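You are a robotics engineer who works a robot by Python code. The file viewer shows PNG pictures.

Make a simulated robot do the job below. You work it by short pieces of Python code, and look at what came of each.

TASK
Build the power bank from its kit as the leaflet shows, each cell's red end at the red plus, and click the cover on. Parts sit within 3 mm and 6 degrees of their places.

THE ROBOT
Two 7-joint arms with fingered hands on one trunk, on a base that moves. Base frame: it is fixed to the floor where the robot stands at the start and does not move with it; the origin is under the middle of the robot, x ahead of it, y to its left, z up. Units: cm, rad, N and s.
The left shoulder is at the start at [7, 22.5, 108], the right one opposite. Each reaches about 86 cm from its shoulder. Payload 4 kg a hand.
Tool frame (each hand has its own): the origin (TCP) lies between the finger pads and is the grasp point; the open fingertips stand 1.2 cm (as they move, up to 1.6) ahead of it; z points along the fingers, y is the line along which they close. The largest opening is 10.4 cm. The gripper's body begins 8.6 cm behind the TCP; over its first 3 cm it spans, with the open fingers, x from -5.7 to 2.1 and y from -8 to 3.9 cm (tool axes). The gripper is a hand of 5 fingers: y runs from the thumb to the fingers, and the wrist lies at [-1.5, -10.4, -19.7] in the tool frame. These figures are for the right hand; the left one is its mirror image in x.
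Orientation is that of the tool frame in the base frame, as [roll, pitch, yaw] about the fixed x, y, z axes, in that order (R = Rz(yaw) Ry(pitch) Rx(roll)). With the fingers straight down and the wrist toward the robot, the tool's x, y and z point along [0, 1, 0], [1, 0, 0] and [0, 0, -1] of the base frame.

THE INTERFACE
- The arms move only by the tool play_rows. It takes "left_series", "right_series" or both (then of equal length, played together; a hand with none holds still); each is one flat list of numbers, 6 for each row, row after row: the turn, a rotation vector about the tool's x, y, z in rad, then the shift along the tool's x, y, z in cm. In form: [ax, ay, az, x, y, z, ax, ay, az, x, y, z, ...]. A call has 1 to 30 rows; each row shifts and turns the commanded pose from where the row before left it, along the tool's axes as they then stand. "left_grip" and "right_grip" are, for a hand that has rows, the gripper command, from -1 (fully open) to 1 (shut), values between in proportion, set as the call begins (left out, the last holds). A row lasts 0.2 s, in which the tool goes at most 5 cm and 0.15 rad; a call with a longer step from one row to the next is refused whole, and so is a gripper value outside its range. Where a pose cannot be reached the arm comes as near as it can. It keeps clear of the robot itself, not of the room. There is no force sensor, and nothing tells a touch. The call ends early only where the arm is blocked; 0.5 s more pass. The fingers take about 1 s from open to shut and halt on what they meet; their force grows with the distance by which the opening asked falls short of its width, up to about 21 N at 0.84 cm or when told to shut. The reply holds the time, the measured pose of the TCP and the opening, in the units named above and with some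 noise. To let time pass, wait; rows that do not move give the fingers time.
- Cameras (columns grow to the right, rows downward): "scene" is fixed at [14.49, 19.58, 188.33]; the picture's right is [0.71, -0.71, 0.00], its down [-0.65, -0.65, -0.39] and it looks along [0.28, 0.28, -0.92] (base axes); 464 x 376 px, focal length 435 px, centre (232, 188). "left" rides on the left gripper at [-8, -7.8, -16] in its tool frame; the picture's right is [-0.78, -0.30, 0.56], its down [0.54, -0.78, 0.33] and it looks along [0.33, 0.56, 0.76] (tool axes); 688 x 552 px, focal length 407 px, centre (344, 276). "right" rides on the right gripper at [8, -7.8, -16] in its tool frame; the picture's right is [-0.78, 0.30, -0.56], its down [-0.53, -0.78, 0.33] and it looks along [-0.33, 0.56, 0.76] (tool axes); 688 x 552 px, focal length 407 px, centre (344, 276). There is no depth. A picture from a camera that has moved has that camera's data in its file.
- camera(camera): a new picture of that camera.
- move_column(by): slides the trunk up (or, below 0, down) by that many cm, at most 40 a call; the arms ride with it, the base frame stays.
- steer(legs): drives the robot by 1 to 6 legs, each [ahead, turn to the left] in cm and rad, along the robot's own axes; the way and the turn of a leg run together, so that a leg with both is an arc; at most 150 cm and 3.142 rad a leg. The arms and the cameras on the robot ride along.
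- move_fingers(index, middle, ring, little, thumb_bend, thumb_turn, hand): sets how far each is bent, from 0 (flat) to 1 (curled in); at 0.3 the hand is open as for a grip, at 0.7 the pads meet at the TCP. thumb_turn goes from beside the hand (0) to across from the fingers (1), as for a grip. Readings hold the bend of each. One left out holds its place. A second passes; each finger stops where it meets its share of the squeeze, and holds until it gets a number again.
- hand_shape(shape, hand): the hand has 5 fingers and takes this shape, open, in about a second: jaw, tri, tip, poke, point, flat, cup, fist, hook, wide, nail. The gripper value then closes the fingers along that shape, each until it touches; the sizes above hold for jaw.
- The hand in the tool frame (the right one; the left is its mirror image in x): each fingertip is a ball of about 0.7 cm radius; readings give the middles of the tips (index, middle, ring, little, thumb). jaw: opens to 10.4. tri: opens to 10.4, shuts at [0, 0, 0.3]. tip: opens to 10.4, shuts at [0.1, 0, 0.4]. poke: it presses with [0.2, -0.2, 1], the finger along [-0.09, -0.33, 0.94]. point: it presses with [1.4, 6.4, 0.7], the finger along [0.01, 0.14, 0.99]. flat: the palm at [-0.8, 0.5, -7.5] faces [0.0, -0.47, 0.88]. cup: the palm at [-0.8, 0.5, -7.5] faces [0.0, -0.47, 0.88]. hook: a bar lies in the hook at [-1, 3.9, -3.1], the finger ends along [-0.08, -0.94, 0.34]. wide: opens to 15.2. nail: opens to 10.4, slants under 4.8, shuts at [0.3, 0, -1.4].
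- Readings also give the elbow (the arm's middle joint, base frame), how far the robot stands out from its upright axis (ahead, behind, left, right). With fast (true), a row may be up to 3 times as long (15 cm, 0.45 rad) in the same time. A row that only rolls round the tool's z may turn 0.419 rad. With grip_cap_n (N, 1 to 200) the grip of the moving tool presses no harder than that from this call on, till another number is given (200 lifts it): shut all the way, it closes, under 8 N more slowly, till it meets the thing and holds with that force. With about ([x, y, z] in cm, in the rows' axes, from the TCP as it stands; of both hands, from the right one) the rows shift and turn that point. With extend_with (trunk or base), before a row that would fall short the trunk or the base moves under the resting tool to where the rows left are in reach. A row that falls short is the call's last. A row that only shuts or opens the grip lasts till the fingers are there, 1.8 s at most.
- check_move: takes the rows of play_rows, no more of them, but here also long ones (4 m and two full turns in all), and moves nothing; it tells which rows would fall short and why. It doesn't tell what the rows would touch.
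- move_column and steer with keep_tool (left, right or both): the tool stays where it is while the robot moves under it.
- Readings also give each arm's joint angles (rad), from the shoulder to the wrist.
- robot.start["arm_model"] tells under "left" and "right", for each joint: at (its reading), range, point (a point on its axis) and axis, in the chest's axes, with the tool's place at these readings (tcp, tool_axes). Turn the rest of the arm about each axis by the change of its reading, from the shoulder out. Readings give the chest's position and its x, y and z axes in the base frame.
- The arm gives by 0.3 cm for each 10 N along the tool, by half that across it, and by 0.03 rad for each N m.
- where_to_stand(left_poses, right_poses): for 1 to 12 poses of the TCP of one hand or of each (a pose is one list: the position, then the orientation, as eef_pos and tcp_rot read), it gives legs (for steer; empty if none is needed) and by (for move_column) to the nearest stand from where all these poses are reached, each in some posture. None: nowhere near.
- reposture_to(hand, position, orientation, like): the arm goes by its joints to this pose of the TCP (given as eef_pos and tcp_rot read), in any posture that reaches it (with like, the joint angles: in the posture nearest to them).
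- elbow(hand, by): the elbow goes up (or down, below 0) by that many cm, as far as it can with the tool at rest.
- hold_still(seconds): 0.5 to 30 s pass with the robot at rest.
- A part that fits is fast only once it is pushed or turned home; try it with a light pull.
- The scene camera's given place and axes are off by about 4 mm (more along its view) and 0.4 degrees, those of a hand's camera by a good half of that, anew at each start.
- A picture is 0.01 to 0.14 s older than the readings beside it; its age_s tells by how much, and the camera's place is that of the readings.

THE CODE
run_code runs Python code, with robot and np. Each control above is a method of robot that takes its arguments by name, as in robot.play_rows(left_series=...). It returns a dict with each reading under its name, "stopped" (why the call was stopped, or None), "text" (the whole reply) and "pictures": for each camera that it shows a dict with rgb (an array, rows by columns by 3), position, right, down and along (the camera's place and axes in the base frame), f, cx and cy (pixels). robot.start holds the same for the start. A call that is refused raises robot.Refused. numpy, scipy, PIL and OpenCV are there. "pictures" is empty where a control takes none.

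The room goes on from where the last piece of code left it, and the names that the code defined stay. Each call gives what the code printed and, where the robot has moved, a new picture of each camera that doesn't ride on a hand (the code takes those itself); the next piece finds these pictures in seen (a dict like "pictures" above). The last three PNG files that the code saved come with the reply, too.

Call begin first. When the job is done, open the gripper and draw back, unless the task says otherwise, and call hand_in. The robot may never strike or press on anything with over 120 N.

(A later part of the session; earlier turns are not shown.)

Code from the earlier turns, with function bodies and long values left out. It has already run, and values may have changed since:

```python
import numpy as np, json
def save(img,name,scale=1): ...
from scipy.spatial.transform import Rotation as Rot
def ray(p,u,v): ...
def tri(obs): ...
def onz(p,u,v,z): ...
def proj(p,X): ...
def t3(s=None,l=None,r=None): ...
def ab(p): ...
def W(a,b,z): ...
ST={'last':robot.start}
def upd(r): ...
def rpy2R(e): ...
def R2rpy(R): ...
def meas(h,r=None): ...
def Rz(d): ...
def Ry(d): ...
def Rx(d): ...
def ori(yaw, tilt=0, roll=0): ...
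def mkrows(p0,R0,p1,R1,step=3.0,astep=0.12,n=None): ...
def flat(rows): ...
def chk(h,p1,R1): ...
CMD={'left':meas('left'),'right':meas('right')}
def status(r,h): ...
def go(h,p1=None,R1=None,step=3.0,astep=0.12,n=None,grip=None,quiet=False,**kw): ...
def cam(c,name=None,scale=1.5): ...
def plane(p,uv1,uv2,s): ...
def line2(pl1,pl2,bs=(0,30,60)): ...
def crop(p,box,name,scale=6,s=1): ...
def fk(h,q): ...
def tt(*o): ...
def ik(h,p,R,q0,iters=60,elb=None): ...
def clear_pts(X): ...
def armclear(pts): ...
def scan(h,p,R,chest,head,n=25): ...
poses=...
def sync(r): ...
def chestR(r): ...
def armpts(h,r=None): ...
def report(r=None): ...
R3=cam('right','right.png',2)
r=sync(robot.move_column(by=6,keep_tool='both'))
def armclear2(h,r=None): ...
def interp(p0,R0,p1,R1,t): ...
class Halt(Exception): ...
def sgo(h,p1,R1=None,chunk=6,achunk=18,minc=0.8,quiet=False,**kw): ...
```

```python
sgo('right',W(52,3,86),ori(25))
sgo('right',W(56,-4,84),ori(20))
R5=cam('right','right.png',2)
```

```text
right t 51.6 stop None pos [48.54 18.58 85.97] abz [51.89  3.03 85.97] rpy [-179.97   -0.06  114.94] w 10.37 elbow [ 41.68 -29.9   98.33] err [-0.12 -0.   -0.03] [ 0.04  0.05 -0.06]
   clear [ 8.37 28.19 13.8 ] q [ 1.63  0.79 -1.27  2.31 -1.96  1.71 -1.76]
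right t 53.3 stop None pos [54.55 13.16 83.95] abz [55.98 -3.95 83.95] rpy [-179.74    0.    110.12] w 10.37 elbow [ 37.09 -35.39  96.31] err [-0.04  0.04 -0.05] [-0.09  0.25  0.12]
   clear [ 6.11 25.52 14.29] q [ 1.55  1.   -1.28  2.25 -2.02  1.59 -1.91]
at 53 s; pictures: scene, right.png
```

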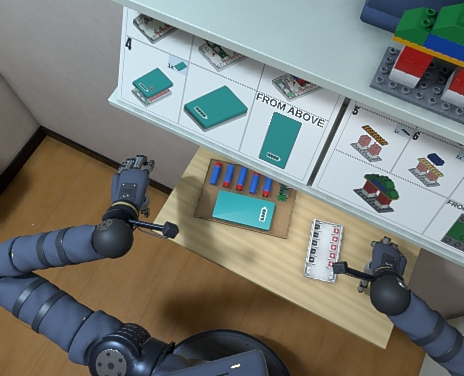

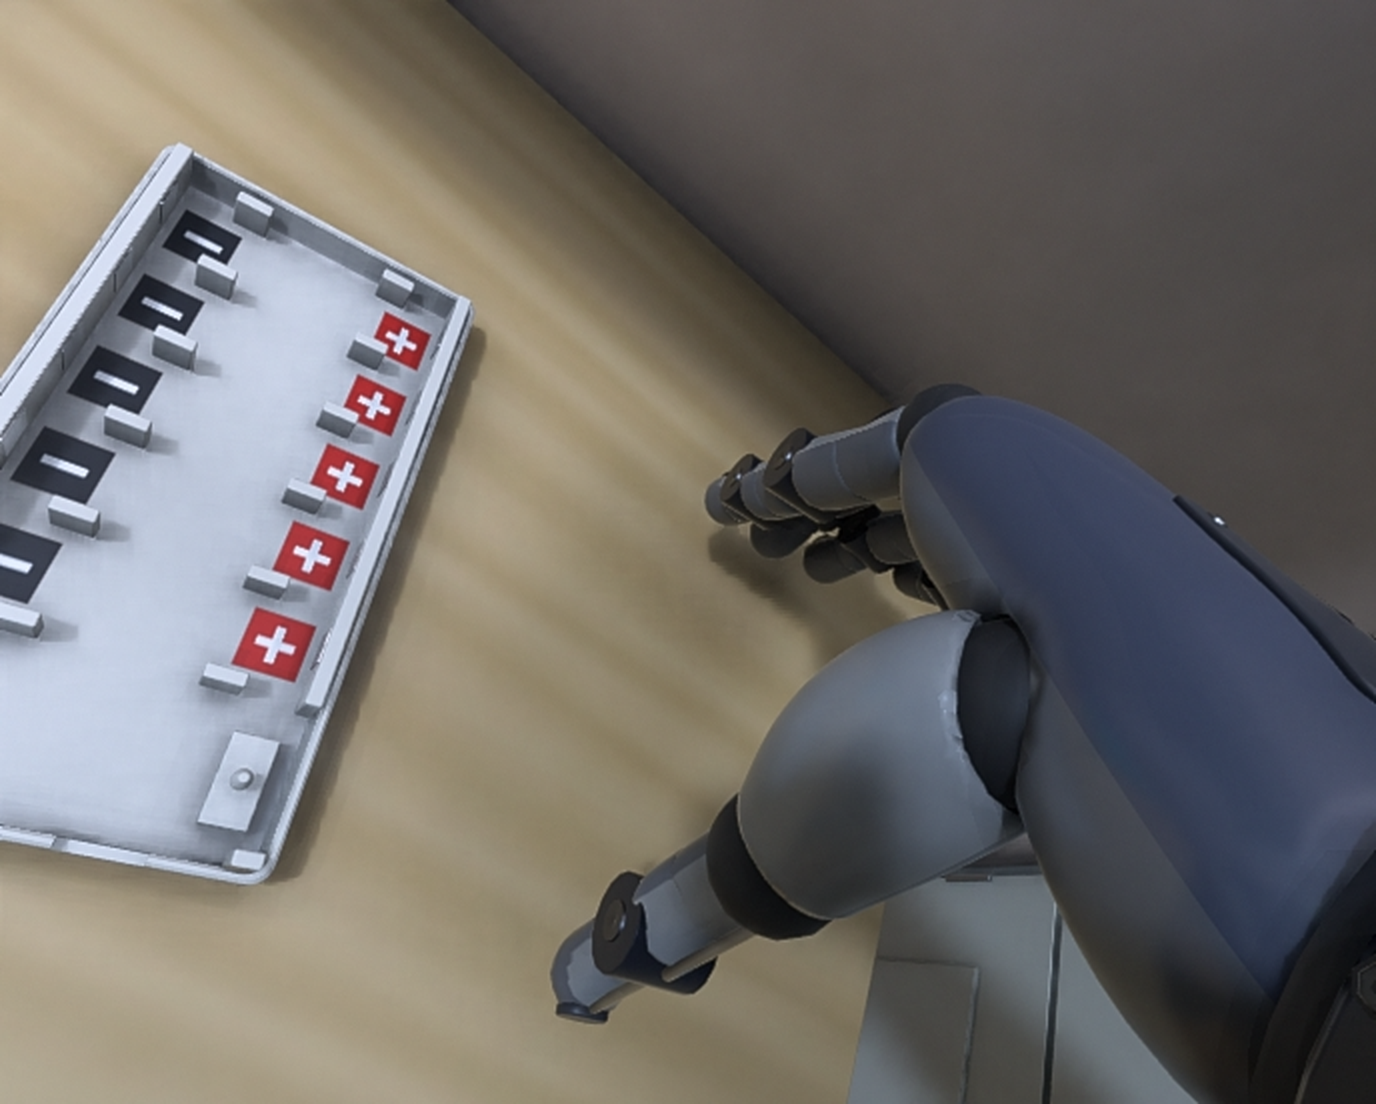

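```python
CAMT={}
for h,p in (('right',R5),):
    pm,Rm=meas(h);Rc=np.array([p['right'],p['down'],p['along']]).T
    print(Rm.T@(p['position']-pm),'\n',np.round(Rm.T@Rc,4))
def orth(M):
    u,s,vt=np.linalg.svd(M);return u@vt
CAMT['right']=(np.array([8,-7.8,-16.]),orth(Rm.T@Rc))
Mx=np.diag([-1,1,1.]);CAMT['left']=(Mx@CAMT['right'][0],Mx@CAMT['right'][1]@np.diag([-1,1,1.]))
def vcam(h,p,R):
    t,Rc=CAMT[h];Rw=R@Rc
    return dict(position=p+R@t,right=Rw[:,0],down=Rw[:,1],along=Rw[:,2],f=407.4,cx=344.,cy=276.)
CC=np.array([[59.5,24.3,81.4],[46.4,16.2,81.4],[42.4,22.7,81.4],[55.6,30.8,81.4]])
for a,b,z,y,t in [(51,0,85,35,0),(54,-3,85,60,0),(54,-3,85,85,0),(58,2,85,0,0),(60,8,85,-25,0),(50,6,85,-10,0),(52,-2,86,40,20),(58,-4,85,110,0)]:
    print((a,b,z,y,t),proj(vcam('right',W(a,b,z),ori(y,t)),CC).round().tolist())
```

```text
[  8.01  -7.95 -15.94] 
 [[-0.78 -0.53 -0.33]
 [ 0.29 -0.78  0.56]
 [-0.56  0.34  0.76]]
(51, 0, 85, 35, 0) [[357.0, 184.0], [259.0, 372.0], [119.0, 285.0], [272.0, 110.0]]
(54, -3, 85, 60, 0) [[372.0, 209.0], [183.0, 313.0], [93.0, 178.0], [315.0, 119.0]]
(54, -3, 85, 85, 0) [[421.0, 266.0], [217.0, 272.0], [197.0, 145.0], [396.0, 176.0]]
(58, 2, 85, 0, 0) [[260.0, 249.0], [293.0, 563.0], [95.0, 643.0], [105.0, 232.0]]
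(60, 8, 85, -25, 0) [[320.0, 287.0], [447.0, 515.0], [363.0, 635.0], [206.0, 344.0]]
(50, 6, 85, -10, 0) [[298.0, 152.0], [369.0, 379.0], [251.0, 423.0], [181.0, 141.0]]
(52, -2, 86, 40, 20) [[297.0, 233.0], [202.0, 379.0], [54.0, 278.0], [218.0, 167.0]]
(58, -4, 85, 110, 0) [[418.0, 295.0], [209.0, 197.0], [244.0, 104.0], [423.0, 211.0]]
at 53 s; pictures: none, as the robot has not moved
```

```python
VR=[R5]
def snap(h):
    p=cam(h);p['tool']=meas(h);p['cmd']=CMD[h];return p
for a,b,z,y,t in [(58,1,85,0,0),(55,4,85.5,-15,0),(52,0,85,30,0),(54,-4,85,60,0),(53,-5,85,85,0)]:
    try:
        sgo('right',W(a,b,z),ori(y,t));VR.append(snap('right'))
    except Halt as e: print('halt',e);break
def sheet(ps,name,cols=3,scale=1):
    h,w=ps[0]['rgb'].shape[:2];rows=(len(ps)+cols-1)//cols
    im=np.zeros((rows*h,cols*w,3),np.uint8)
    for i,p in enumerate(ps): im[i//cols*h:(i//cols+1)*h,i%cols*w:(i%cols+1)*w]=p['rgb']
    save(im,name,scale)
sheet(VR,'sheet.png')
```

```text
right t 54.9 stop None pos [55.08 18.58 85.1 ] abz [58.12  1.06 85.1 ] rpy [-179.85    0.     89.9 ] w 10.37 elbow [ 43.35 -27.84 100.2 ] err [0.1  0.09 0.1 ] [ 0.    0.15 -0.1 ]
   clear [ 3.68 23.51 14.  ] q [ 1.7   0.7  -1.43  2.1  -2.01  1.83 -1.47]
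right t 56.0 stop None pos [51.16 20.57 85.43] abz [54.98  4.14 85.43] rpy [179.74  -0.23  74.94] w 10.37 elbow [ 44.83 -22.84 105.35] err [-0.06  0.13 -0.07] [ 0.15 -0.31 -0.06]
   clear [ 4.61 25.09 16.03] q [ 1.89  0.53 -1.61  2.07 -1.83  1.91 -1.04]
right t 59.2 stop None pos [49.56 15.73 85.02] abz [52.    0.01 85.02] rpy [179.91   0.06 120.21] w 10.37 elbow [ 36.63 -34.43 104.35] err [-0.01  0.01  0.02] [-0.   -0.11  0.21]
   clear [ 8.51 29.01 18.31] q [ 1.97  0.96 -1.69  2.35 -1.88  1.36 -1.84]
right t 61.0 stop None pos [52.64 12.6  85.16] abz [53.99 -3.91 85.16] rpy [-179.79   -0.11  150.17] w 10.37 elbow [ 31.81 -38.77 100.83] err [-0.04  0.08  0.16] [-0.12  0.2   0.17]
   clear [ 4.   23.8  17.92] q [ 1.89  1.18 -1.64  2.19 -1.58  1.08 -2.74]
halt right hand would fall short: row 3, 4 (row 3: joint 7 at its end (1 is at the shoulder); short by 0.3 cm and 0.105 rad; another posture of the arm reaches the last pose; with extend_with the robot looks for a place from which the rows are in reach)
right fingertips at the last pose, as now bent (base frame): [[51.9, 17.1, 84.7], [53.6, 17.1, 84.6], [55.3, 16.9, 85.0], [56.8, 16.6, 86.9], [51.5, 5.4, 84.8]]
at 61 s; pictures: scene
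```

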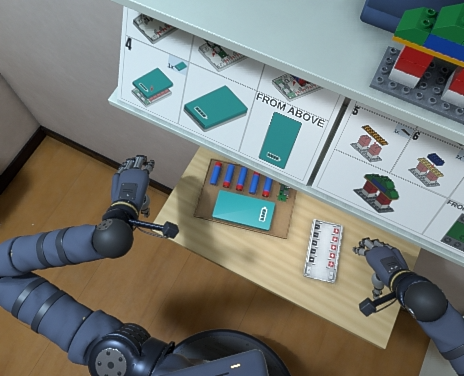

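```python
def sheet(ps,name,cols=3,scale=1):
    h,w=ps[0]['rgb'].shape[:2];rows=(len(ps)+cols-1)//cols
    im=np.zeros((rows*h,cols*w,3),np.uint8)
    for i,p in enumerate(ps): im[i//cols*h:(i//cols+1)*h,i%cols*w:(i%cols+1)*w]=p['rgb']
    save(im,name,scale)
sheet(VR[1:],'sheet.png',2)
crop(VR[3],(80,90,400,410),'c1.png',4)
crop(VR[4],(70,90,400,340),'c2.png',4)
```

```text
at 61 s; pictures: sheet.png, c1.png, c2.png
```

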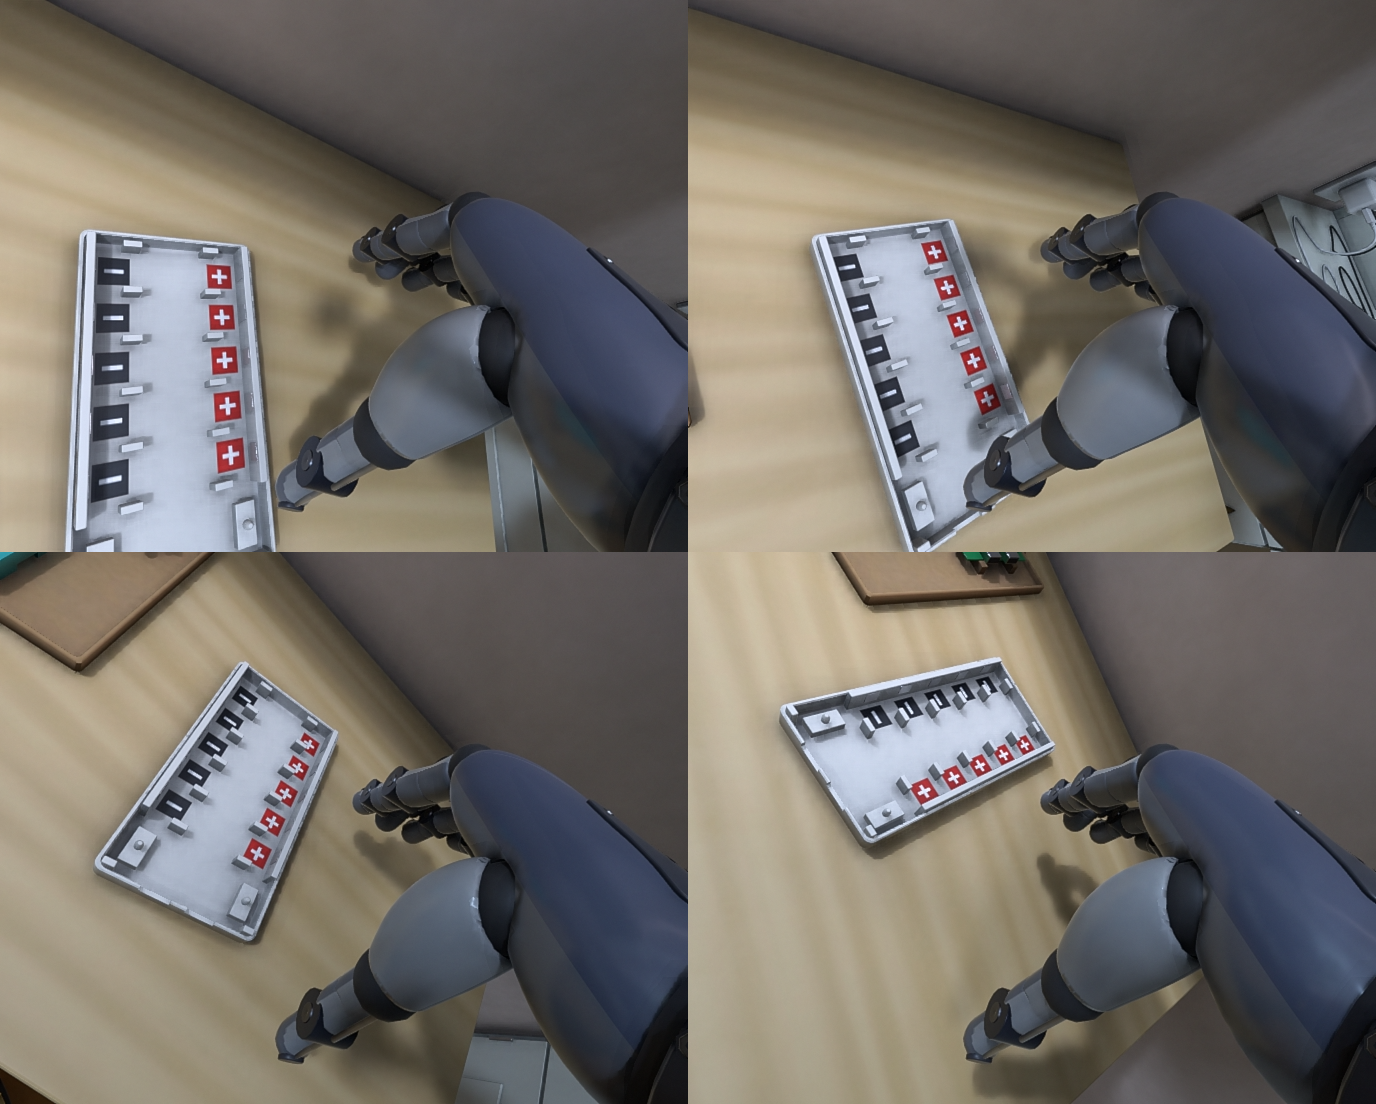

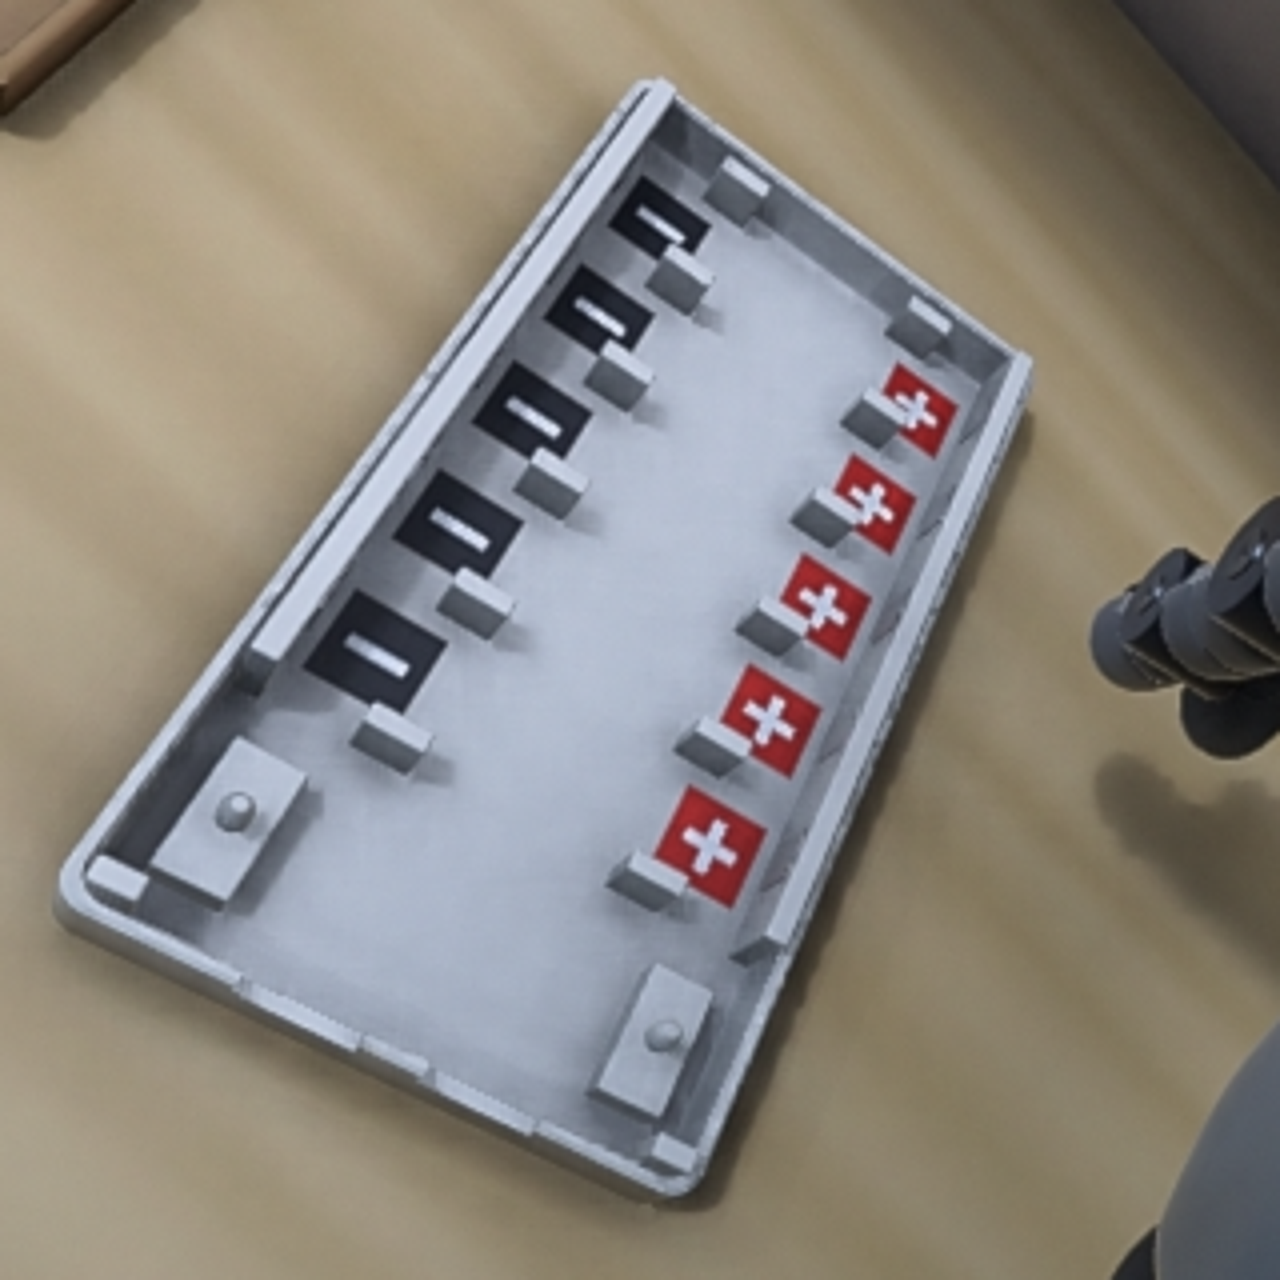

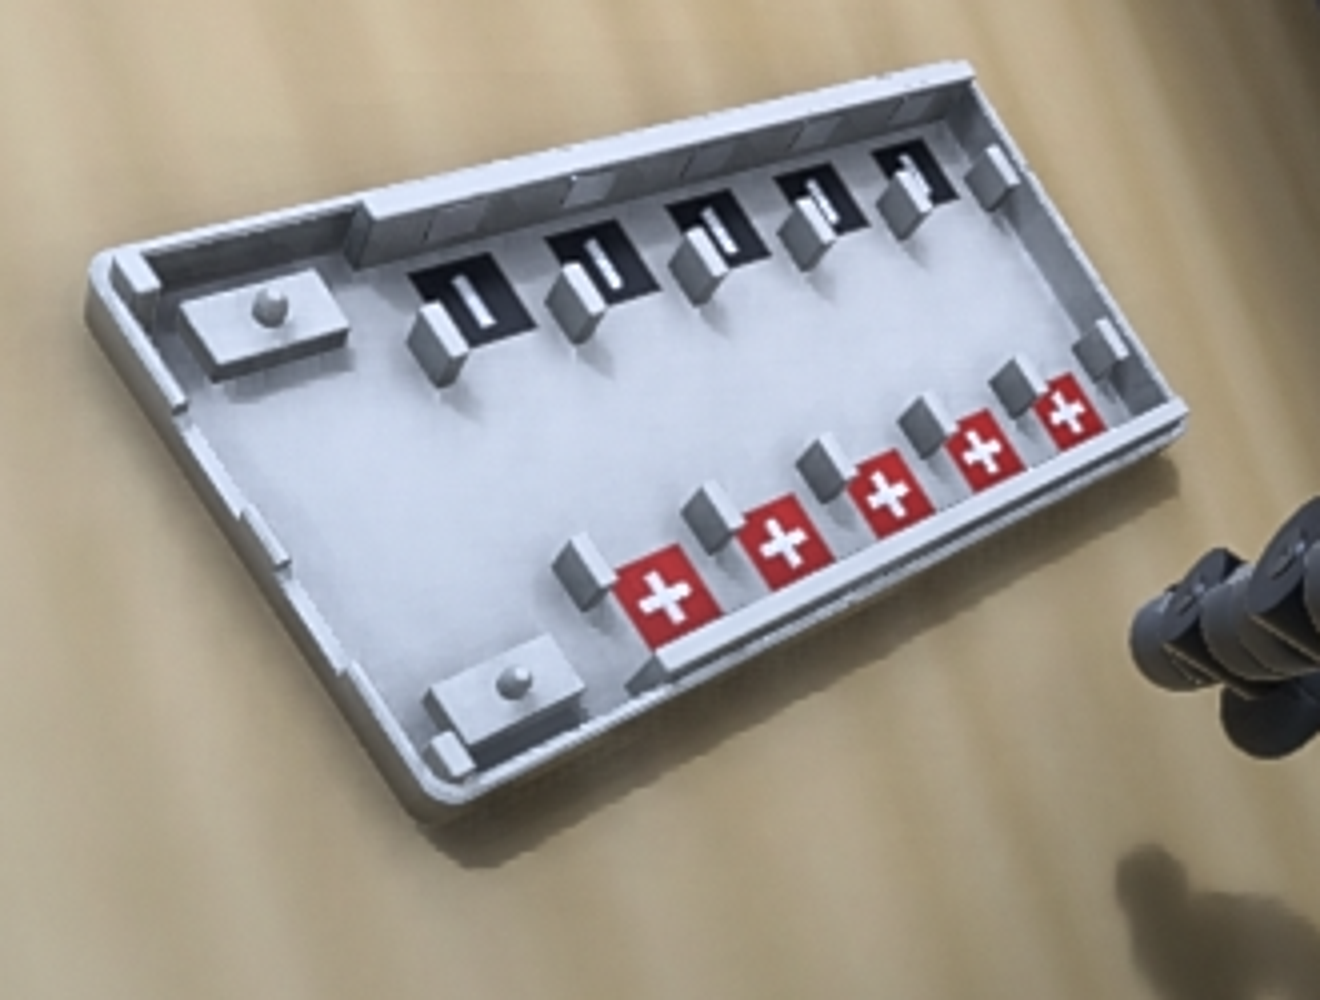

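```python
def c3(u,v): return (VR[3],80+u/4,90+v/4)
def c4(u,v): return (VR[4],70+u/4,90+v/4)
pl3=[(712,847),(770,721),(822,607),(871,504),(916,410)];mi3=[(377,658),(459,532),(533,417),(599,315),(660,225)]
pl4=[(665,597),(783,543),(888,494),(982,451),(1067,412)];mi4=[(473,302),(602,263),(719,231),(822,202),(912,177)]
pl0=[(274,645),(312,556),(346,477),(376,405),(403,341)]
PL=[];MI=[]
for i in range(5):
    x,e=tri([c3(*pl3[i]),c4(*pl4[i]),(VR[0],pl0[i][0]/2,pl0[i][1]/2)]);PL.append(x);print('plus',x,e)
for i in range(5):
    x,e=tri([c3(*mi3[i]),c4(*mi4[i])]);MI.append(x);print('minus',x,e)
PL=np.array(PL);MI=np.array(MI)
print(np.linalg.norm(np.diff(PL,axis=0),axis=1),np.linalg.norm(PL-MI,axis=1))
```

```text
plus [49.65 19.87 80.85] [0.04, 0.08, 0.05]
plus [51.56 21.05 80.77] [0.05, 0.07, 0.02]
plus [53.47 22.22 80.72] [0.07, 0.08, 0.03]
plus [55.4  23.41 80.66] [0.08, 0.07, 0.04]
plus [57.3  24.57 80.66] [0.09, 0.07, 0.05]
minus [47.11 24.05 80.76] [0.08, 0.08]
minus [48.97 25.22 80.78] [0.08, 0.08]
minus [50.93 26.46 80.66] [0.07, 0.07]
minus [52.85 27.68 80.57] [0.06, 0.06]
minus [54.72 28.82 80.56] [0.04, 0.04]
[2.25 2.24 2.27 2.23] [4.89 4.91 4.94 4.98 4.98]
at 61 s; pictures: none, as the robot has not moved
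```

```python
def handpts(h,p,R):
    s=1 if h=='right' else -1
    T=np.array([[0,0,0],[0.6,5.9,0.3],[-4.3,5.7,-1.9],[0,-6,0.2],[8,-7.8,-16],[-2,3.9,-9],[-5.7,0,-9],[2,3,-8]])*[s,1,1]
    return p+T@R.T
def simj(h,q0,q1,n=11):
    r=ST['last'];Rb=chestR(r);c=np.array(r['chest position'])
    for t in np.linspace(0,1,n):
        q=np.array(q0)*(1-t)+np.array(q1)*t;p,R,pts,_=fk(h,q);p=Rb@p+c;R=Rb@R;pts=pts@Rb.T+c
        print(round(t,2),'tcp',ab(p),'hand',clear_pts(handpts(h,p,R)).min(0),'arm',armclear(pts),'elb',ab(pts[3]))
def ikw(h,p,R,q0):
    r=ST['last'];Rb=chestR(r);c=np.array(r['chest position'])
    return ik(h,Rb.T@(p-c),Rb.T@R,q0,100)
r=ST['last']
q0=np.array(r['left_joint angles']);pL=W(42,42,94);RL=ori(-30,10)
q1,e=ikw('left',pL,RL,[1.6,1.3,-1.3,2.3,1.4,-1.5,0.5]);print(q0,q1,e)
simj('left',q0,q1);qL=q1
print()
pR=W(34,6,100);RR=ori(85,25)
qa,e=ikw('right',pR,RR,r['right_joint angles']);print(qa,e)
for pp,RR_ in [(W(36,5,92),ori(60,0)),(W(34,8,100),ori(70,30)),(W(36,10,104),ori(80,45))]:
    qa,e=ikw('right',pp,RR_,r['right_joint angles']);print(qa,e)
```

```text
[-1.18  1.65  1.86  2.49  1.17 -1.69  1.21] [ 1.68  1.6  -1.11  2.22  2.1  -1.22 -0.2 ] 2.5426575617570136e-06
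0.0 tcp [45.15 49.57 95.88] hand [ 9.11 24.47 11.68] arm [23.75 45.45 29.79] elb [13.56 67.71 98.72]
0.1 tcp [44.61 49.08 94.89] hand [ 9.37 24.69 11.23] arm [23.25 44.95 30.05] elb [13.1  67.69 99.22]
0.2 tcp [44.   48.64 94.05] hand [ 9.6  25.12 11.  ] arm [22.8  44.5  30.25] elb [12.54 67.67 99.53]
0.3 tcp [43.37 48.17 93.35] hand [10.02 25.7  10.94] arm [22.4  44.1  30.41] elb [11.95 67.66 99.66]
0.4 tcp [42.8  47.62 92.82] hand [10.5  26.34 10.75] arm [22.03 43.73 30.5 ] elb [11.39 67.65 99.6 ]
0.5 tcp [42.32 46.95 92.47] hand [10.92 26.31 10.2 ] arm [21.68 43.38 30.52] elb [10.9  67.66 99.38]
0.6 tcp [41.98 46.14 92.32] hand [11.2  26.3   9.99] arm [21.31 43.01 30.47] elb [10.53 67.67 99.04]
0.7 tcp [41.77 45.2  92.39] hand [11.29 26.28 10.15] arm [20.92 42.62 30.34] elb [10.29 67.68 98.64]
0.8 tcp [41.71 44.17 92.69] hand [11.18 26.27 10.67] arm [20.48 42.18 30.16] elb [10.19 67.7  98.21]
0.9 tcp [41.79 43.09 93.23] hand [10.9  26.27 10.89] arm [19.98 41.68 29.94] elb [10.23 67.72 97.81]
1.0 tcp [42. 42. 94.] hand [10.51 26.26 11.04] arm [19.44 41.14 29.73] elb [10.38 67.74 97.47]

[ 2.47  1.25 -1.55  2.51 -0.99  0.81 -2.78] 0.06353088571472205
[ 2.42  0.89 -1.61  2.51 -1.27  1.16 -2.1 ] 0.05565099078642334
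[ 2.91  1.05 -1.87  2.51 -1.19  0.73 -2.3 ] 0.16631251928943225
[ 2.71  1.18 -1.86  2.51 -1.36  0.42 -2.46] 0.14113632321147404
at 61 s; pictures: none, as the robot has not moved
```

```python
r=ST['last']
pL=W(42,48,93);RL=ori(-30,10)
qL,e=ikw('left',pL,RL,[1.2,1.1,-1.0,2.3,1.4,-1.5,0.5]);print(qL,e)
simj('left',r['left_joint angles'],qL,6)
q0=np.array(r['right_joint angles']);print(q0)
qA=np.array([2.0,0.6,-1.5,2.2,-1.6,0.6,-2.3]);qB=qA+[0,0,0,0,np.pi,-1.2,np.pi]
qC,e=ikw('right',W(46,4,88),ori(60),[1.8,0.8,-1.5,2.2,1.5,-1.2,0.5]);print(qC,e)
q1,e=ikw('right',W(46,4,88),ori(60),q0);print(q1,e)
simj('right',q1,qA,6);print();simj('right',qA,qB,9);print();simj('right',qB,qC,6)
```

```text
[ 1.19  1.76 -0.75  2.09  2.25 -1.18 -0.5 ] 3.940037290553175e-06
0.0 tcp [45.15 49.57 95.88] hand [ 9.11 24.47 11.68] arm [23.75 45.45 29.79] elb [13.56 67.71 98.72]
0.2 tcp [44.25 48.16 93.39] hand [ 9.5  24.83 10.65] arm [21.7  43.4  29.91] elb [ 13.4   67.59 100.13]
0.4 tcp [42.97 47.57 92.06] hand [10.76 25.62  9.38] arm [20.1 41.8 30.3] elb [ 12.29  67.44 101.42]
0.6 tcp [41.88 47.53 91.65] hand [11.7  26.03  8.63] arm [19.19 40.89 30.67] elb [ 10.35  67.29 102.02]
0.8 tcp [41.45 47.71 91.99] hand [11.77 26.4   9.48] arm [19.05 40.75 30.88] elb [  8.    67.16 101.47]
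1.0 tcp [42. 48. 93.] hand [11.15 26.26 10.34] arm [19.44 41.14 30.72] elb [ 5.92 67.05 99.59]
[ 1.89  1.18 -1.64  2.19 -1.58  1.08 -2.74]
[ 1.88  0.97 -1.44  2.4   1.51 -1.25  0.85] 1.2888030034225342e-06
[ 2.01  0.98 -1.57  2.4  -1.61  1.18 -2.28] 2.7713568419582437e-05
0.0 tcp [46.  4. 88.] hand [13.36 21.89  5.7 ] arm [14.19 35.71 24.75] elb [ 35.77 -34.9  105.04]
0.2 tcp [45.98  8.26 89.65] hand [11.68 22.03  6.97] arm [13.59 35.2  24.42] elb [ 37.39 -33.18 105.84]
0.4 tcp [45.48 12.47 91.46] hand [10.11 22.67  8.3 ] arm [13.16 34.82 24.08] elb [ 38.89 -31.33 106.58]
0.6 tcp [44.53 16.56 93.41] hand [ 8.86 23.8   9.77] arm [12.9  34.59 23.79] elb [ 40.26 -29.36 107.26]
0.8 tcp [43.15 20.46 95.5 ] hand [ 8.23 25.38 11.38] arm [11.99 33.5  23.57] elb [ 41.5  -27.28 107.86]
1.0 tcp [41.38 24.1  97.7 ] hand [ 8.24 27.38 13.17] arm [10.83 32.41 23.42] elb [ 42.59 -25.1  108.4 ]

0.0 tcp [41.38 24.1  97.7 ] hand [ 8.24 27.38 13.17] arm [10.83 32.41 23.42] elb [ 42.59 -25.1  108.4 ]
0.12 tcp [ 35.06  25.62 101.63] hand [10.53 31.13 17.62] arm [10.83 32.41 23.42] elb [ 42.59 -25.1  108.4 ]
0.25 tcp [ 33.03  26.73 107.68] hand [11.21 32.91 19.76] arm [10.83 32.41 23.42] elb [ 42.59 -25.1  108.4 ]
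0.38 tcp [ 35.37  27.5  112.67] hand [ 5.63 27.33 22.6 ] arm [10.83 32.41 23.42] elb [ 42.59 -25.1  108.4 ]
0.5 tcp [ 40.21  27.88 114.25] hand [ 5.11 26.26 24.61] arm [10.83 32.41 23.42] elb [ 42.59 -25.1  108.4 ]
0.62 tcp [ 44.73  27.72 111.91] hand [ 4.2  25.9  20.27] arm [10.83 32.41 23.42] elb [ 42.59 -25.1  108.4 ]
0.75 tcp [ 46.71  26.98 106.97] hand [ 5.2  24.28 19.51] arm [10.83 32.41 23.42] elb [ 42.59 -25.1  108.4 ]
0.88 tcp [ 45.37  25.72 101.62] hand [ 6.3  27.68 16.21] arm [10.83 32.41 23.42] elb [ 42.59 -25.1  108.4 ]
1.0 tcp [41.39 24.1  97.71] hand [ 8.23 27.37 13.17] arm [10.83 32.41 23.42] elb [ 42.59 -25.1  108.4 ]

0.0 tcp [41.39 24.1  97.71] hand [ 8.23 27.37 13.17] arm [10.83 32.41 23.42] elb [ 42.59 -25.1  108.4 ]
0.2 tcp [43.06 20.53 95.61] hand [ 8.22 25.47 11.47] arm [11.84 33.23 23.23] elb [ 41.77 -27.24 107.29]
0.4 tcp [44.39 16.7  93.56] hand [ 8.81 23.94  9.89] arm [12.86 34.23 23.15] elb [ 40.77 -29.28 106.18]
0.6 tcp [45.35 12.63 91.57] hand [10.06 22.8   8.39] arm [13.16 34.82 23.2 ] elb [ 39.59 -31.22 105.08]
0.8 tcp [45.89  8.38 89.71] hand [11.65 22.11  7.02] arm [13.59 35.19 23.37] elb [ 38.24 -33.04 104.  ]
1.0 tcp [46.  4. 88.] hand [13.36 21.89  5.7 ] arm [14.19 35.71 23.66] elb [ 36.72 -34.74 102.95]
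at 61 s; pictures: none, as the robot has not moved
```

```python
def fkw(h,q):
    r=ST['last'];Rb=chestR(r);c=np.array(r['chest position']);p,R,_,_=fk(h,q);return Rb@p+c,Rb@R
def repost(h,q):
    p,R=fkw(h,q)
    r=robot.reposture_to(hand=h,position=[float(x) for x in p],orientation=[float(x) for x in R2rpy(R)],like=[float(x) for x in q])
    sync(r);report();return r
sgo('right',W(46,4,88),ori(60))
qA=np.array([2.05,0.7,-1.55,2.3,-1.6,0.35,-2.3]);qB=qA+[0,0,0,0,np.pi,-0.7,np.pi]
simj('right',qA,qB,5)
r=repost('right',qA)
```

```text
right t 62.8 stop None pos [42.67 17.63 87.81] abz [46.    3.9  87.81] rpy [-179.97    0.11  149.94] w 10.37 elbow [ 35.56 -34.72 105.03] err [ 0.03 -0.09 -0.19] [-0.09 -0.08 -0.06]
   clear [10.3  31.81 19.82] q [ 2.01  0.98 -1.58  2.41 -1.61  1.18 -2.29]
0.0 tcp [ 37.93  23.36 100.43] hand [ 9.67 30.48 15.57] arm [12.78 34.43 24.35] elb [ 40.57 -27.94 108.83]
0.25 tcp [ 32.69  24.51 108.6 ] hand [12.42 34.09 20.86] arm [12.78 34.43 24.35] elb [ 40.57 -27.94 108.83]
0.5 tcp [ 39.06  25.25 112.68] hand [ 6.61 27.55 23.24] arm [12.78 34.43 24.35] elb [ 40.57 -27.94 108.83]
0.75 tcp [ 43.14  24.76 106.29] hand [ 7.64 27.41 18.99] arm [12.78 34.43 24.35] elb [ 40.57 -27.94 108.83]
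1.0 tcp [ 37.94  23.36 100.44] hand [ 9.66 30.47 15.58] arm [12.78 34.43 24.35] elb [ 40.57 -27.94 108.83]
base [3.16, 13.59, 0.382] chest [ 6.95 11.88 96.32] stop None
left tcp [45.17 49.78 95.98] elbow [13.62 67.77 98.61] wrist [ 29.49  44.13 111.03] clear(shelf,wall,table) [23.81 45.51 29.83] q [-1.17  1.65  1.87  2.48  1.17 -1.69  1.21]
right tcp [ 37.98  23.46 100.58] elbow [ 41.13 -27.85 107.53] wrist [ 38.97   3.05 109.97] clear(shelf,wall,table) [12.42 33.87 23.5 ] q [ 2.    0.7  -1.48  2.29 -1.58  0.4  -2.33]
at 65 s; pictures: scene
```

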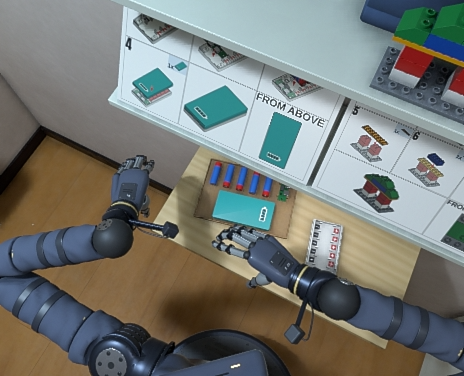

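```python
def minclear(h,q0,q1,n=41):
    r=ST['last'];Rb=chestR(r);c=np.array(r['chest position']);H=[];A=[]
    for t in np.linspace(0,1,n):
        q=np.array(q0)*(1-t)+np.array(q1)*t;p,R,pts,_=fk(h,q);p=Rb@p+c;R=Rb@R;pts=pts@Rb.T+c
        H.append(clear_pts(handpts(h,p,R)).min(0));A.append(armclear(pts))
    return np.min(H,0),np.min(A,0)
qa=np.array(ST['last']['right_joint angles']);qB=qa.copy();qB[4]+=np.pi;qB[5]*=-1;qB[6]+=np.pi
m=minclear('right',qa,qB);print(m)
if m[0].min()>4.5: r=repost('right',qB)
```

```text
(array([ 5.4 , 26.99, 15.39]), array([12.42, 33.87, 23.5 ]))
base [3.16, 13.59, 0.382] chest [ 6.97 11.99 96.31] stop None
left tcp [45.16 49.79 95.98] elbow [13.64 67.89 98.59] wrist [ 29.55  44.23 110.93] clear(shelf,wall,table) [23.75 45.45 29.76] q [-1.18  1.65  1.87  2.48  1.17 -1.69  1.21]
right tcp [ 37.79  23.39 100.58] elbow [ 40.97 -27.79 107.82] wrist [ 38.87   3.13 109.98] clear(shelf,wall,table) [12.52 34.03 23.65] q [ 2.01  0.7  -1.5   2.3   1.55 -0.4   0.83]
at 69 s; pictures: scene
```

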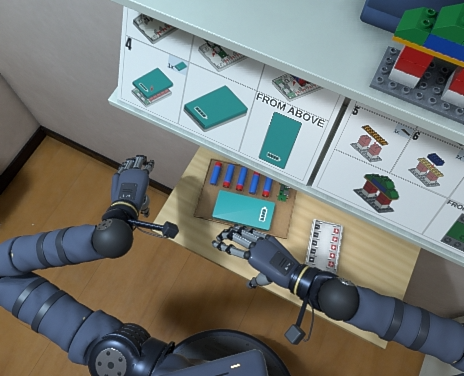

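```python
sgo('right',W(47,4,88),ori(60))
for a,b,z,y,t,ro in [(53,-4,85,85,0,0),(57,-3,85,110,0,0),(56,-3,86,80,25,0),(54,-2,87,50,10,-20),(52,1,86,45,0,15)]:
    print((a,b,z,y,t,ro),proj(vcam('right',W(a,b,z),ori(y,t,ro)),CC).round().tolist(),'wrist',ab(W(a,b,z)+ori(y,t,ro)@[-1.5,-10.4,-19.7]),'hand z',handpts('right',W(a,b,z),ori(y,t,ro))[:,2].min().round(1))
```

```text
right t 73.3 stop None pos [43.85 18.04 88.08] abz [47.25  3.94 88.08] rpy [179.97   0.11 150.17] w 10.37 elbow [ 34.88 -34.62 107.03] err [0.26 0.02 0.08] [-0.03 -0.12  0.17]
   clear [ 9.   30.52 20.69] q [ 2.15  0.97 -1.74  2.36  1.57 -1.09  0.81]
(53, -4, 85, 85, 0, 0) [[430.0, 256.0], [237.0, 258.0], [217.0, 137.0], [404.0, 170.0]] wrist [ 50.39 -14.18 104.7 ] hand z 84.7
(57, -3, 85, 110, 0, 0) [[424.0, 313.0], [215.0, 221.0], [250.0, 123.0], [429.0, 227.0]] wrist [ 58.93 -13.33 104.7 ] hand z 84.7
(56, -3, 86, 80, 25, 0) [[340.0, 304.0], [140.0, 313.0], [99.0, 199.0], [297.0, 232.0]] wrist [ 49.11 -19.43  99.46] hand z 83.3
(54, -2, 87, 50, 10, -20) [[296.0, 214.0], [148.0, 355.0], [16.0, 196.0], [239.0, 115.0]] wrist [ 39.71  -4.76 103.93] hand z 85.8
(52, 1, 86, 45, 0, 15) [[390.0, 232.0], [265.0, 406.0], [149.0, 319.0], [309.0, 170.0]] wrist [ 45.78  -9.6  104.64] hand z 85.8
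at 73 s; pictures: scene
```

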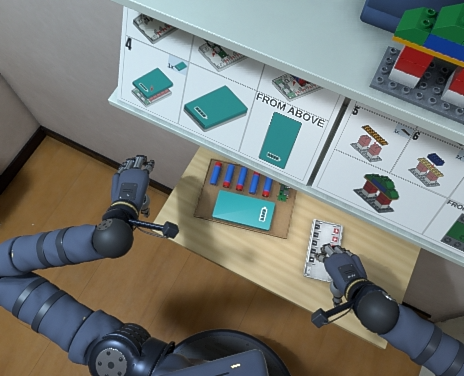

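```python
def setelbow(h,z):
    e=ST['last'][h+'_elbow'][2]
    r=upd(robot.elbow(hand=h,by=float(z-e)));print(' elbow',ab(r[h+'_elbow']),np.array(r[h+'_joint angles']),armclear2(h));return r
setelbow('right',96)
CMD['right']=meas('right')
for a,b,z,y,t,ro in [(52,1,86,45,0,15),(54,-2,87,50,10,-20),(53,-4,85,85,0,0),(55,-3,86.5,80,25,0),(55,-3,84.5,105,0,0)]:
    try:
        sgo('right',W(a,b,z),ori(y,t,ro));VR.append(snap('right'))
    except Halt as e: print('halt',e);break
sheet(VR[5:],'sheet.png',3,0.8)
```

```text
elbow [ 39.15 -32.89  96.36] [ 1.52  0.9  -1.04  2.36  1.45 -1.48  0.78] [ 9.05 30.54 14.18]
right t 76.4 stop None pos [49.38 16.71 85.97] abz [52.12  1.   85.97] rpy [-179.79  -14.95  134.76] w 10.37 elbow [ 35.19 -36.68  93.59] err [ 0.12  0.03 -0.03] [-0.17  0.11 -0.19]
   clear [ 5.28 25.18 14.05] q [ 1.36  1.06 -1.02  2.24  1.44 -1.3   0.86]
right t 79.1 stop None pos [52.19 14.41 86.92] abz [54.1  -2.05 86.92] rpy [169.31  19.77 136.25] w 10.37 elbow [ 37.65 -34.87  95.36] err [ 0.11 -0.01 -0.08] [-0.01 -0.1  -0.11]
   clear [11.09 31.46 13.59] q [ 1.49  0.97 -1.15  2.44  0.96 -1.58  0.79]
right t 82.1 stop None pos [51.71 12.24 84.92] abz [52.99 -3.97 84.92] rpy [-179.85   -0.29  174.98] w 10.37 elbow [ 33.22 -37.7   93.82] err [-0.02  0.03 -0.08] [-0.12  0.3  -0.02]
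   clear [ 2.24 20.59 15.41] q [ 1.35  1.13 -1.03  2.07  1.77 -1.28 -0.16]
right t 83.8 stop None pos [53.21 13.86 86.5 ] abz [54.91 -2.88 86.5 ] rpy [154.99  -0.11 169.88] w 10.37 elbow [ 26.74 -41.29  93.39] err [-0.12  0.09  0.  ] [ 0.03  0.11 -0.12]
   clear [ 7.34 23.03 14.33] q [ 1.14  1.35 -0.96  2.15  1.9  -0.73 -0.34]
base [3.16, 13.59, 0.382] chest [ 6.99 11.84 96.45] stop None
left tcp [45.16 49.75 96.01] elbow [13.63 67.73 98.83] wrist [ 29.56  44.06 111.1 ] clear(shelf,wall,table) [23.74 45.44 29.9 ] q [-1.14  1.65  1.83  2.48  1.17 -1.69  1.21]
right tcp [54.9  -2.93 85.5 ] elbow [ 31.79 -38.72  92.88] wrist [ 52.21 -17.4  102.55] clear(shelf,wall,table) [ 7.53 22.79 19.31] q [ 1.24  1.17 -0.97  2.01  1.93 -1.09 -0.47]
halt clearance [ 3.63 18.89 15.1 ] [ 7.34 23.03 14.33] at 1/2
at 85 s; pictures: scene, sheet.png
```

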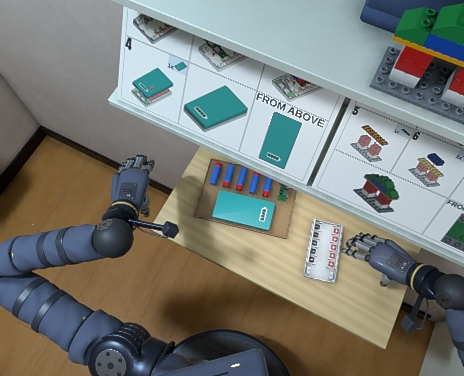

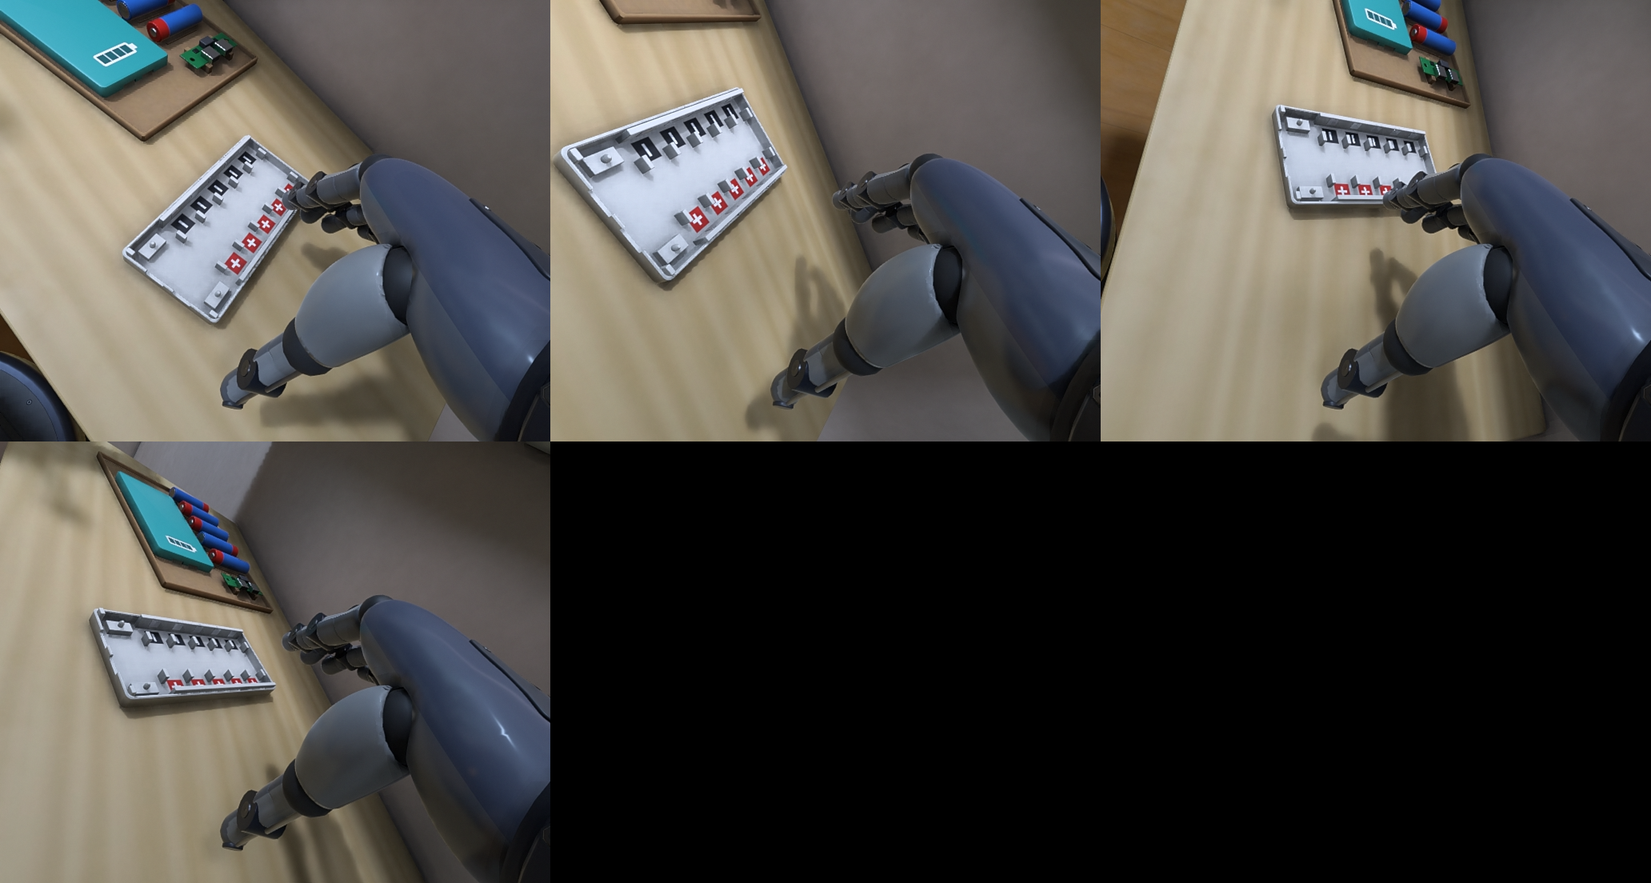

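```python
from scipy.optimize import least_squares
from scipy import ndimage as ndi
def corr(p,x):
    # x: camera-frame shift (3) and rotvec (3)
    Rc=orth(np.array([p['right'],p['down'],p['along']]).T)
    q=dict(p);q['position']=np.array(p['position'])+Rc@x[:3];R=Rc@Rot.from_rotvec(x[3:6]).as_matrix()
    q['right'],q['down'],q['along']=R.T;return q
c0=(PL.mean(0)+MI.mean(0))/2;d=(PL[-1]-PL[0]+MI[-1]-MI[0]);th0=np.arctan2(d[1],d[0])
CASE=np.array([c0[0],c0[1],c0[2],th0]);print(CASE,np.degrees(th0))
def cw(X,C=None):
    C=CASE if C is None else C;return np.asarray(X,float)@Rz(np.degrees(C[3])).T+C[:3]
def wc(X,C=None):
    C=CASE if C is None else C;return (np.asarray(X,float)-C[:3])@Rz(np.degrees(C[3]))
pts=dict(pinL=((236,812),(270,308)),pinR=((664,1038),(514,682)),
 padL1=((238,737),(313,268)),padL2=((307,776),(347,323)),padL3=((224,897),(218,366)),padL4=((150,863),(179,302)),
 padR1=((660,964),(548,633)),padR2=((713,991),(583,683)),padR3=((657,1116),(470,745)),padR4=((595,1090),(425,692)),
 rib1=((375,704),(440,298)),rib2=((432,735),(468,348)),rib3=((420,751),(450,356)),rib4=((364,720),(420,305)),
 railLn1=((252,647),(361,196)),railLn2=((276,660),(378,222)),railLf1=((660,78),(960,60)),railLf2=((676,88),(973,77)),
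 railRn1=((768,934),(655,652)),railRn2=((788,943),(670,678)),railRf1=((1017,350),(1177,396)),railRf2=((1032,360),(1189,412)),wall=((243,978),(183,405)),
 postL=((118,876),(135,270)),postR=((676,1151),(452,754)),mid=((393,1057),(266,538)))
for k,(a,b) in pts.items():
    x,e=tri([c3(*a),c4(*b)]);print(k,wc(x),e)
```

```text
[52.2  24.34 80.7   0.55] 31.797669434485087
pinL [-7.34  2.78  0.75] [0.06, 0.06]
pinR [-7.39 -2.78  0.8 ] [0.07, 0.07]
padL1 [-6.49  3.22  0.61] [0.07, 0.07]
padL2 [-6.54  2.37  0.66] [0.06, 0.06]
padL3 [-8.17  2.4   0.42] [0.05, 0.05]
padL4 [-8.24  3.22  0.63] [0.07, 0.07]
padR1 [-6.53 -2.37  0.65] [0.04, 0.04]
padR2 [-6.51 -3.15  0.64] [0.05, 0.05]
padR3 [-8.2  -3.2   0.49] [0.07, 0.07]
padR4 [-8.26 -2.36  0.45] [0.05, 0.05]
rib1 [-5.46  2.17  1.05] [0.1, 0.1]
rib2 [-5.45  1.44  0.98] [0.07, 0.07]
rib3 [-5.66  1.45  0.87] [0.06, 0.06]
rib4 [-5.71  2.18  0.99] [0.08, 0.08]
railLn1 [-5.77  3.61  1.38] [0.07, 0.07]
railLn2 [-5.65  3.33  1.15] [0.08, 0.08]
railLf1 [5.68 3.63 1.25] [0.03, 0.03]
railLf2 [5.94 3.38 1.05] [0.04, 0.04]
railRn1 [-5.74 -3.32  1.3 ] [0.04, 0.04]
railRn2 [-5.63 -3.68  1.09] [0.03, 0.03]
railRf1 [ 5.78 -3.29  1.16] [0.06, 0.06]
railRf2 [ 5.89 -3.63  1.09] [0.07, 0.07]
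wall [-9.04  1.79  1.02] [0.06, 0.06]
postL [-8.74  3.37  1.33] [0.05, 0.05]
postR [-8.74 -3.35  1.3 ] [0.04, 0.04]
mid [-9.06 -0.01  0.93] [0.07, 0.07]
at 85 s; pictures: none, as the robot has not moved
```

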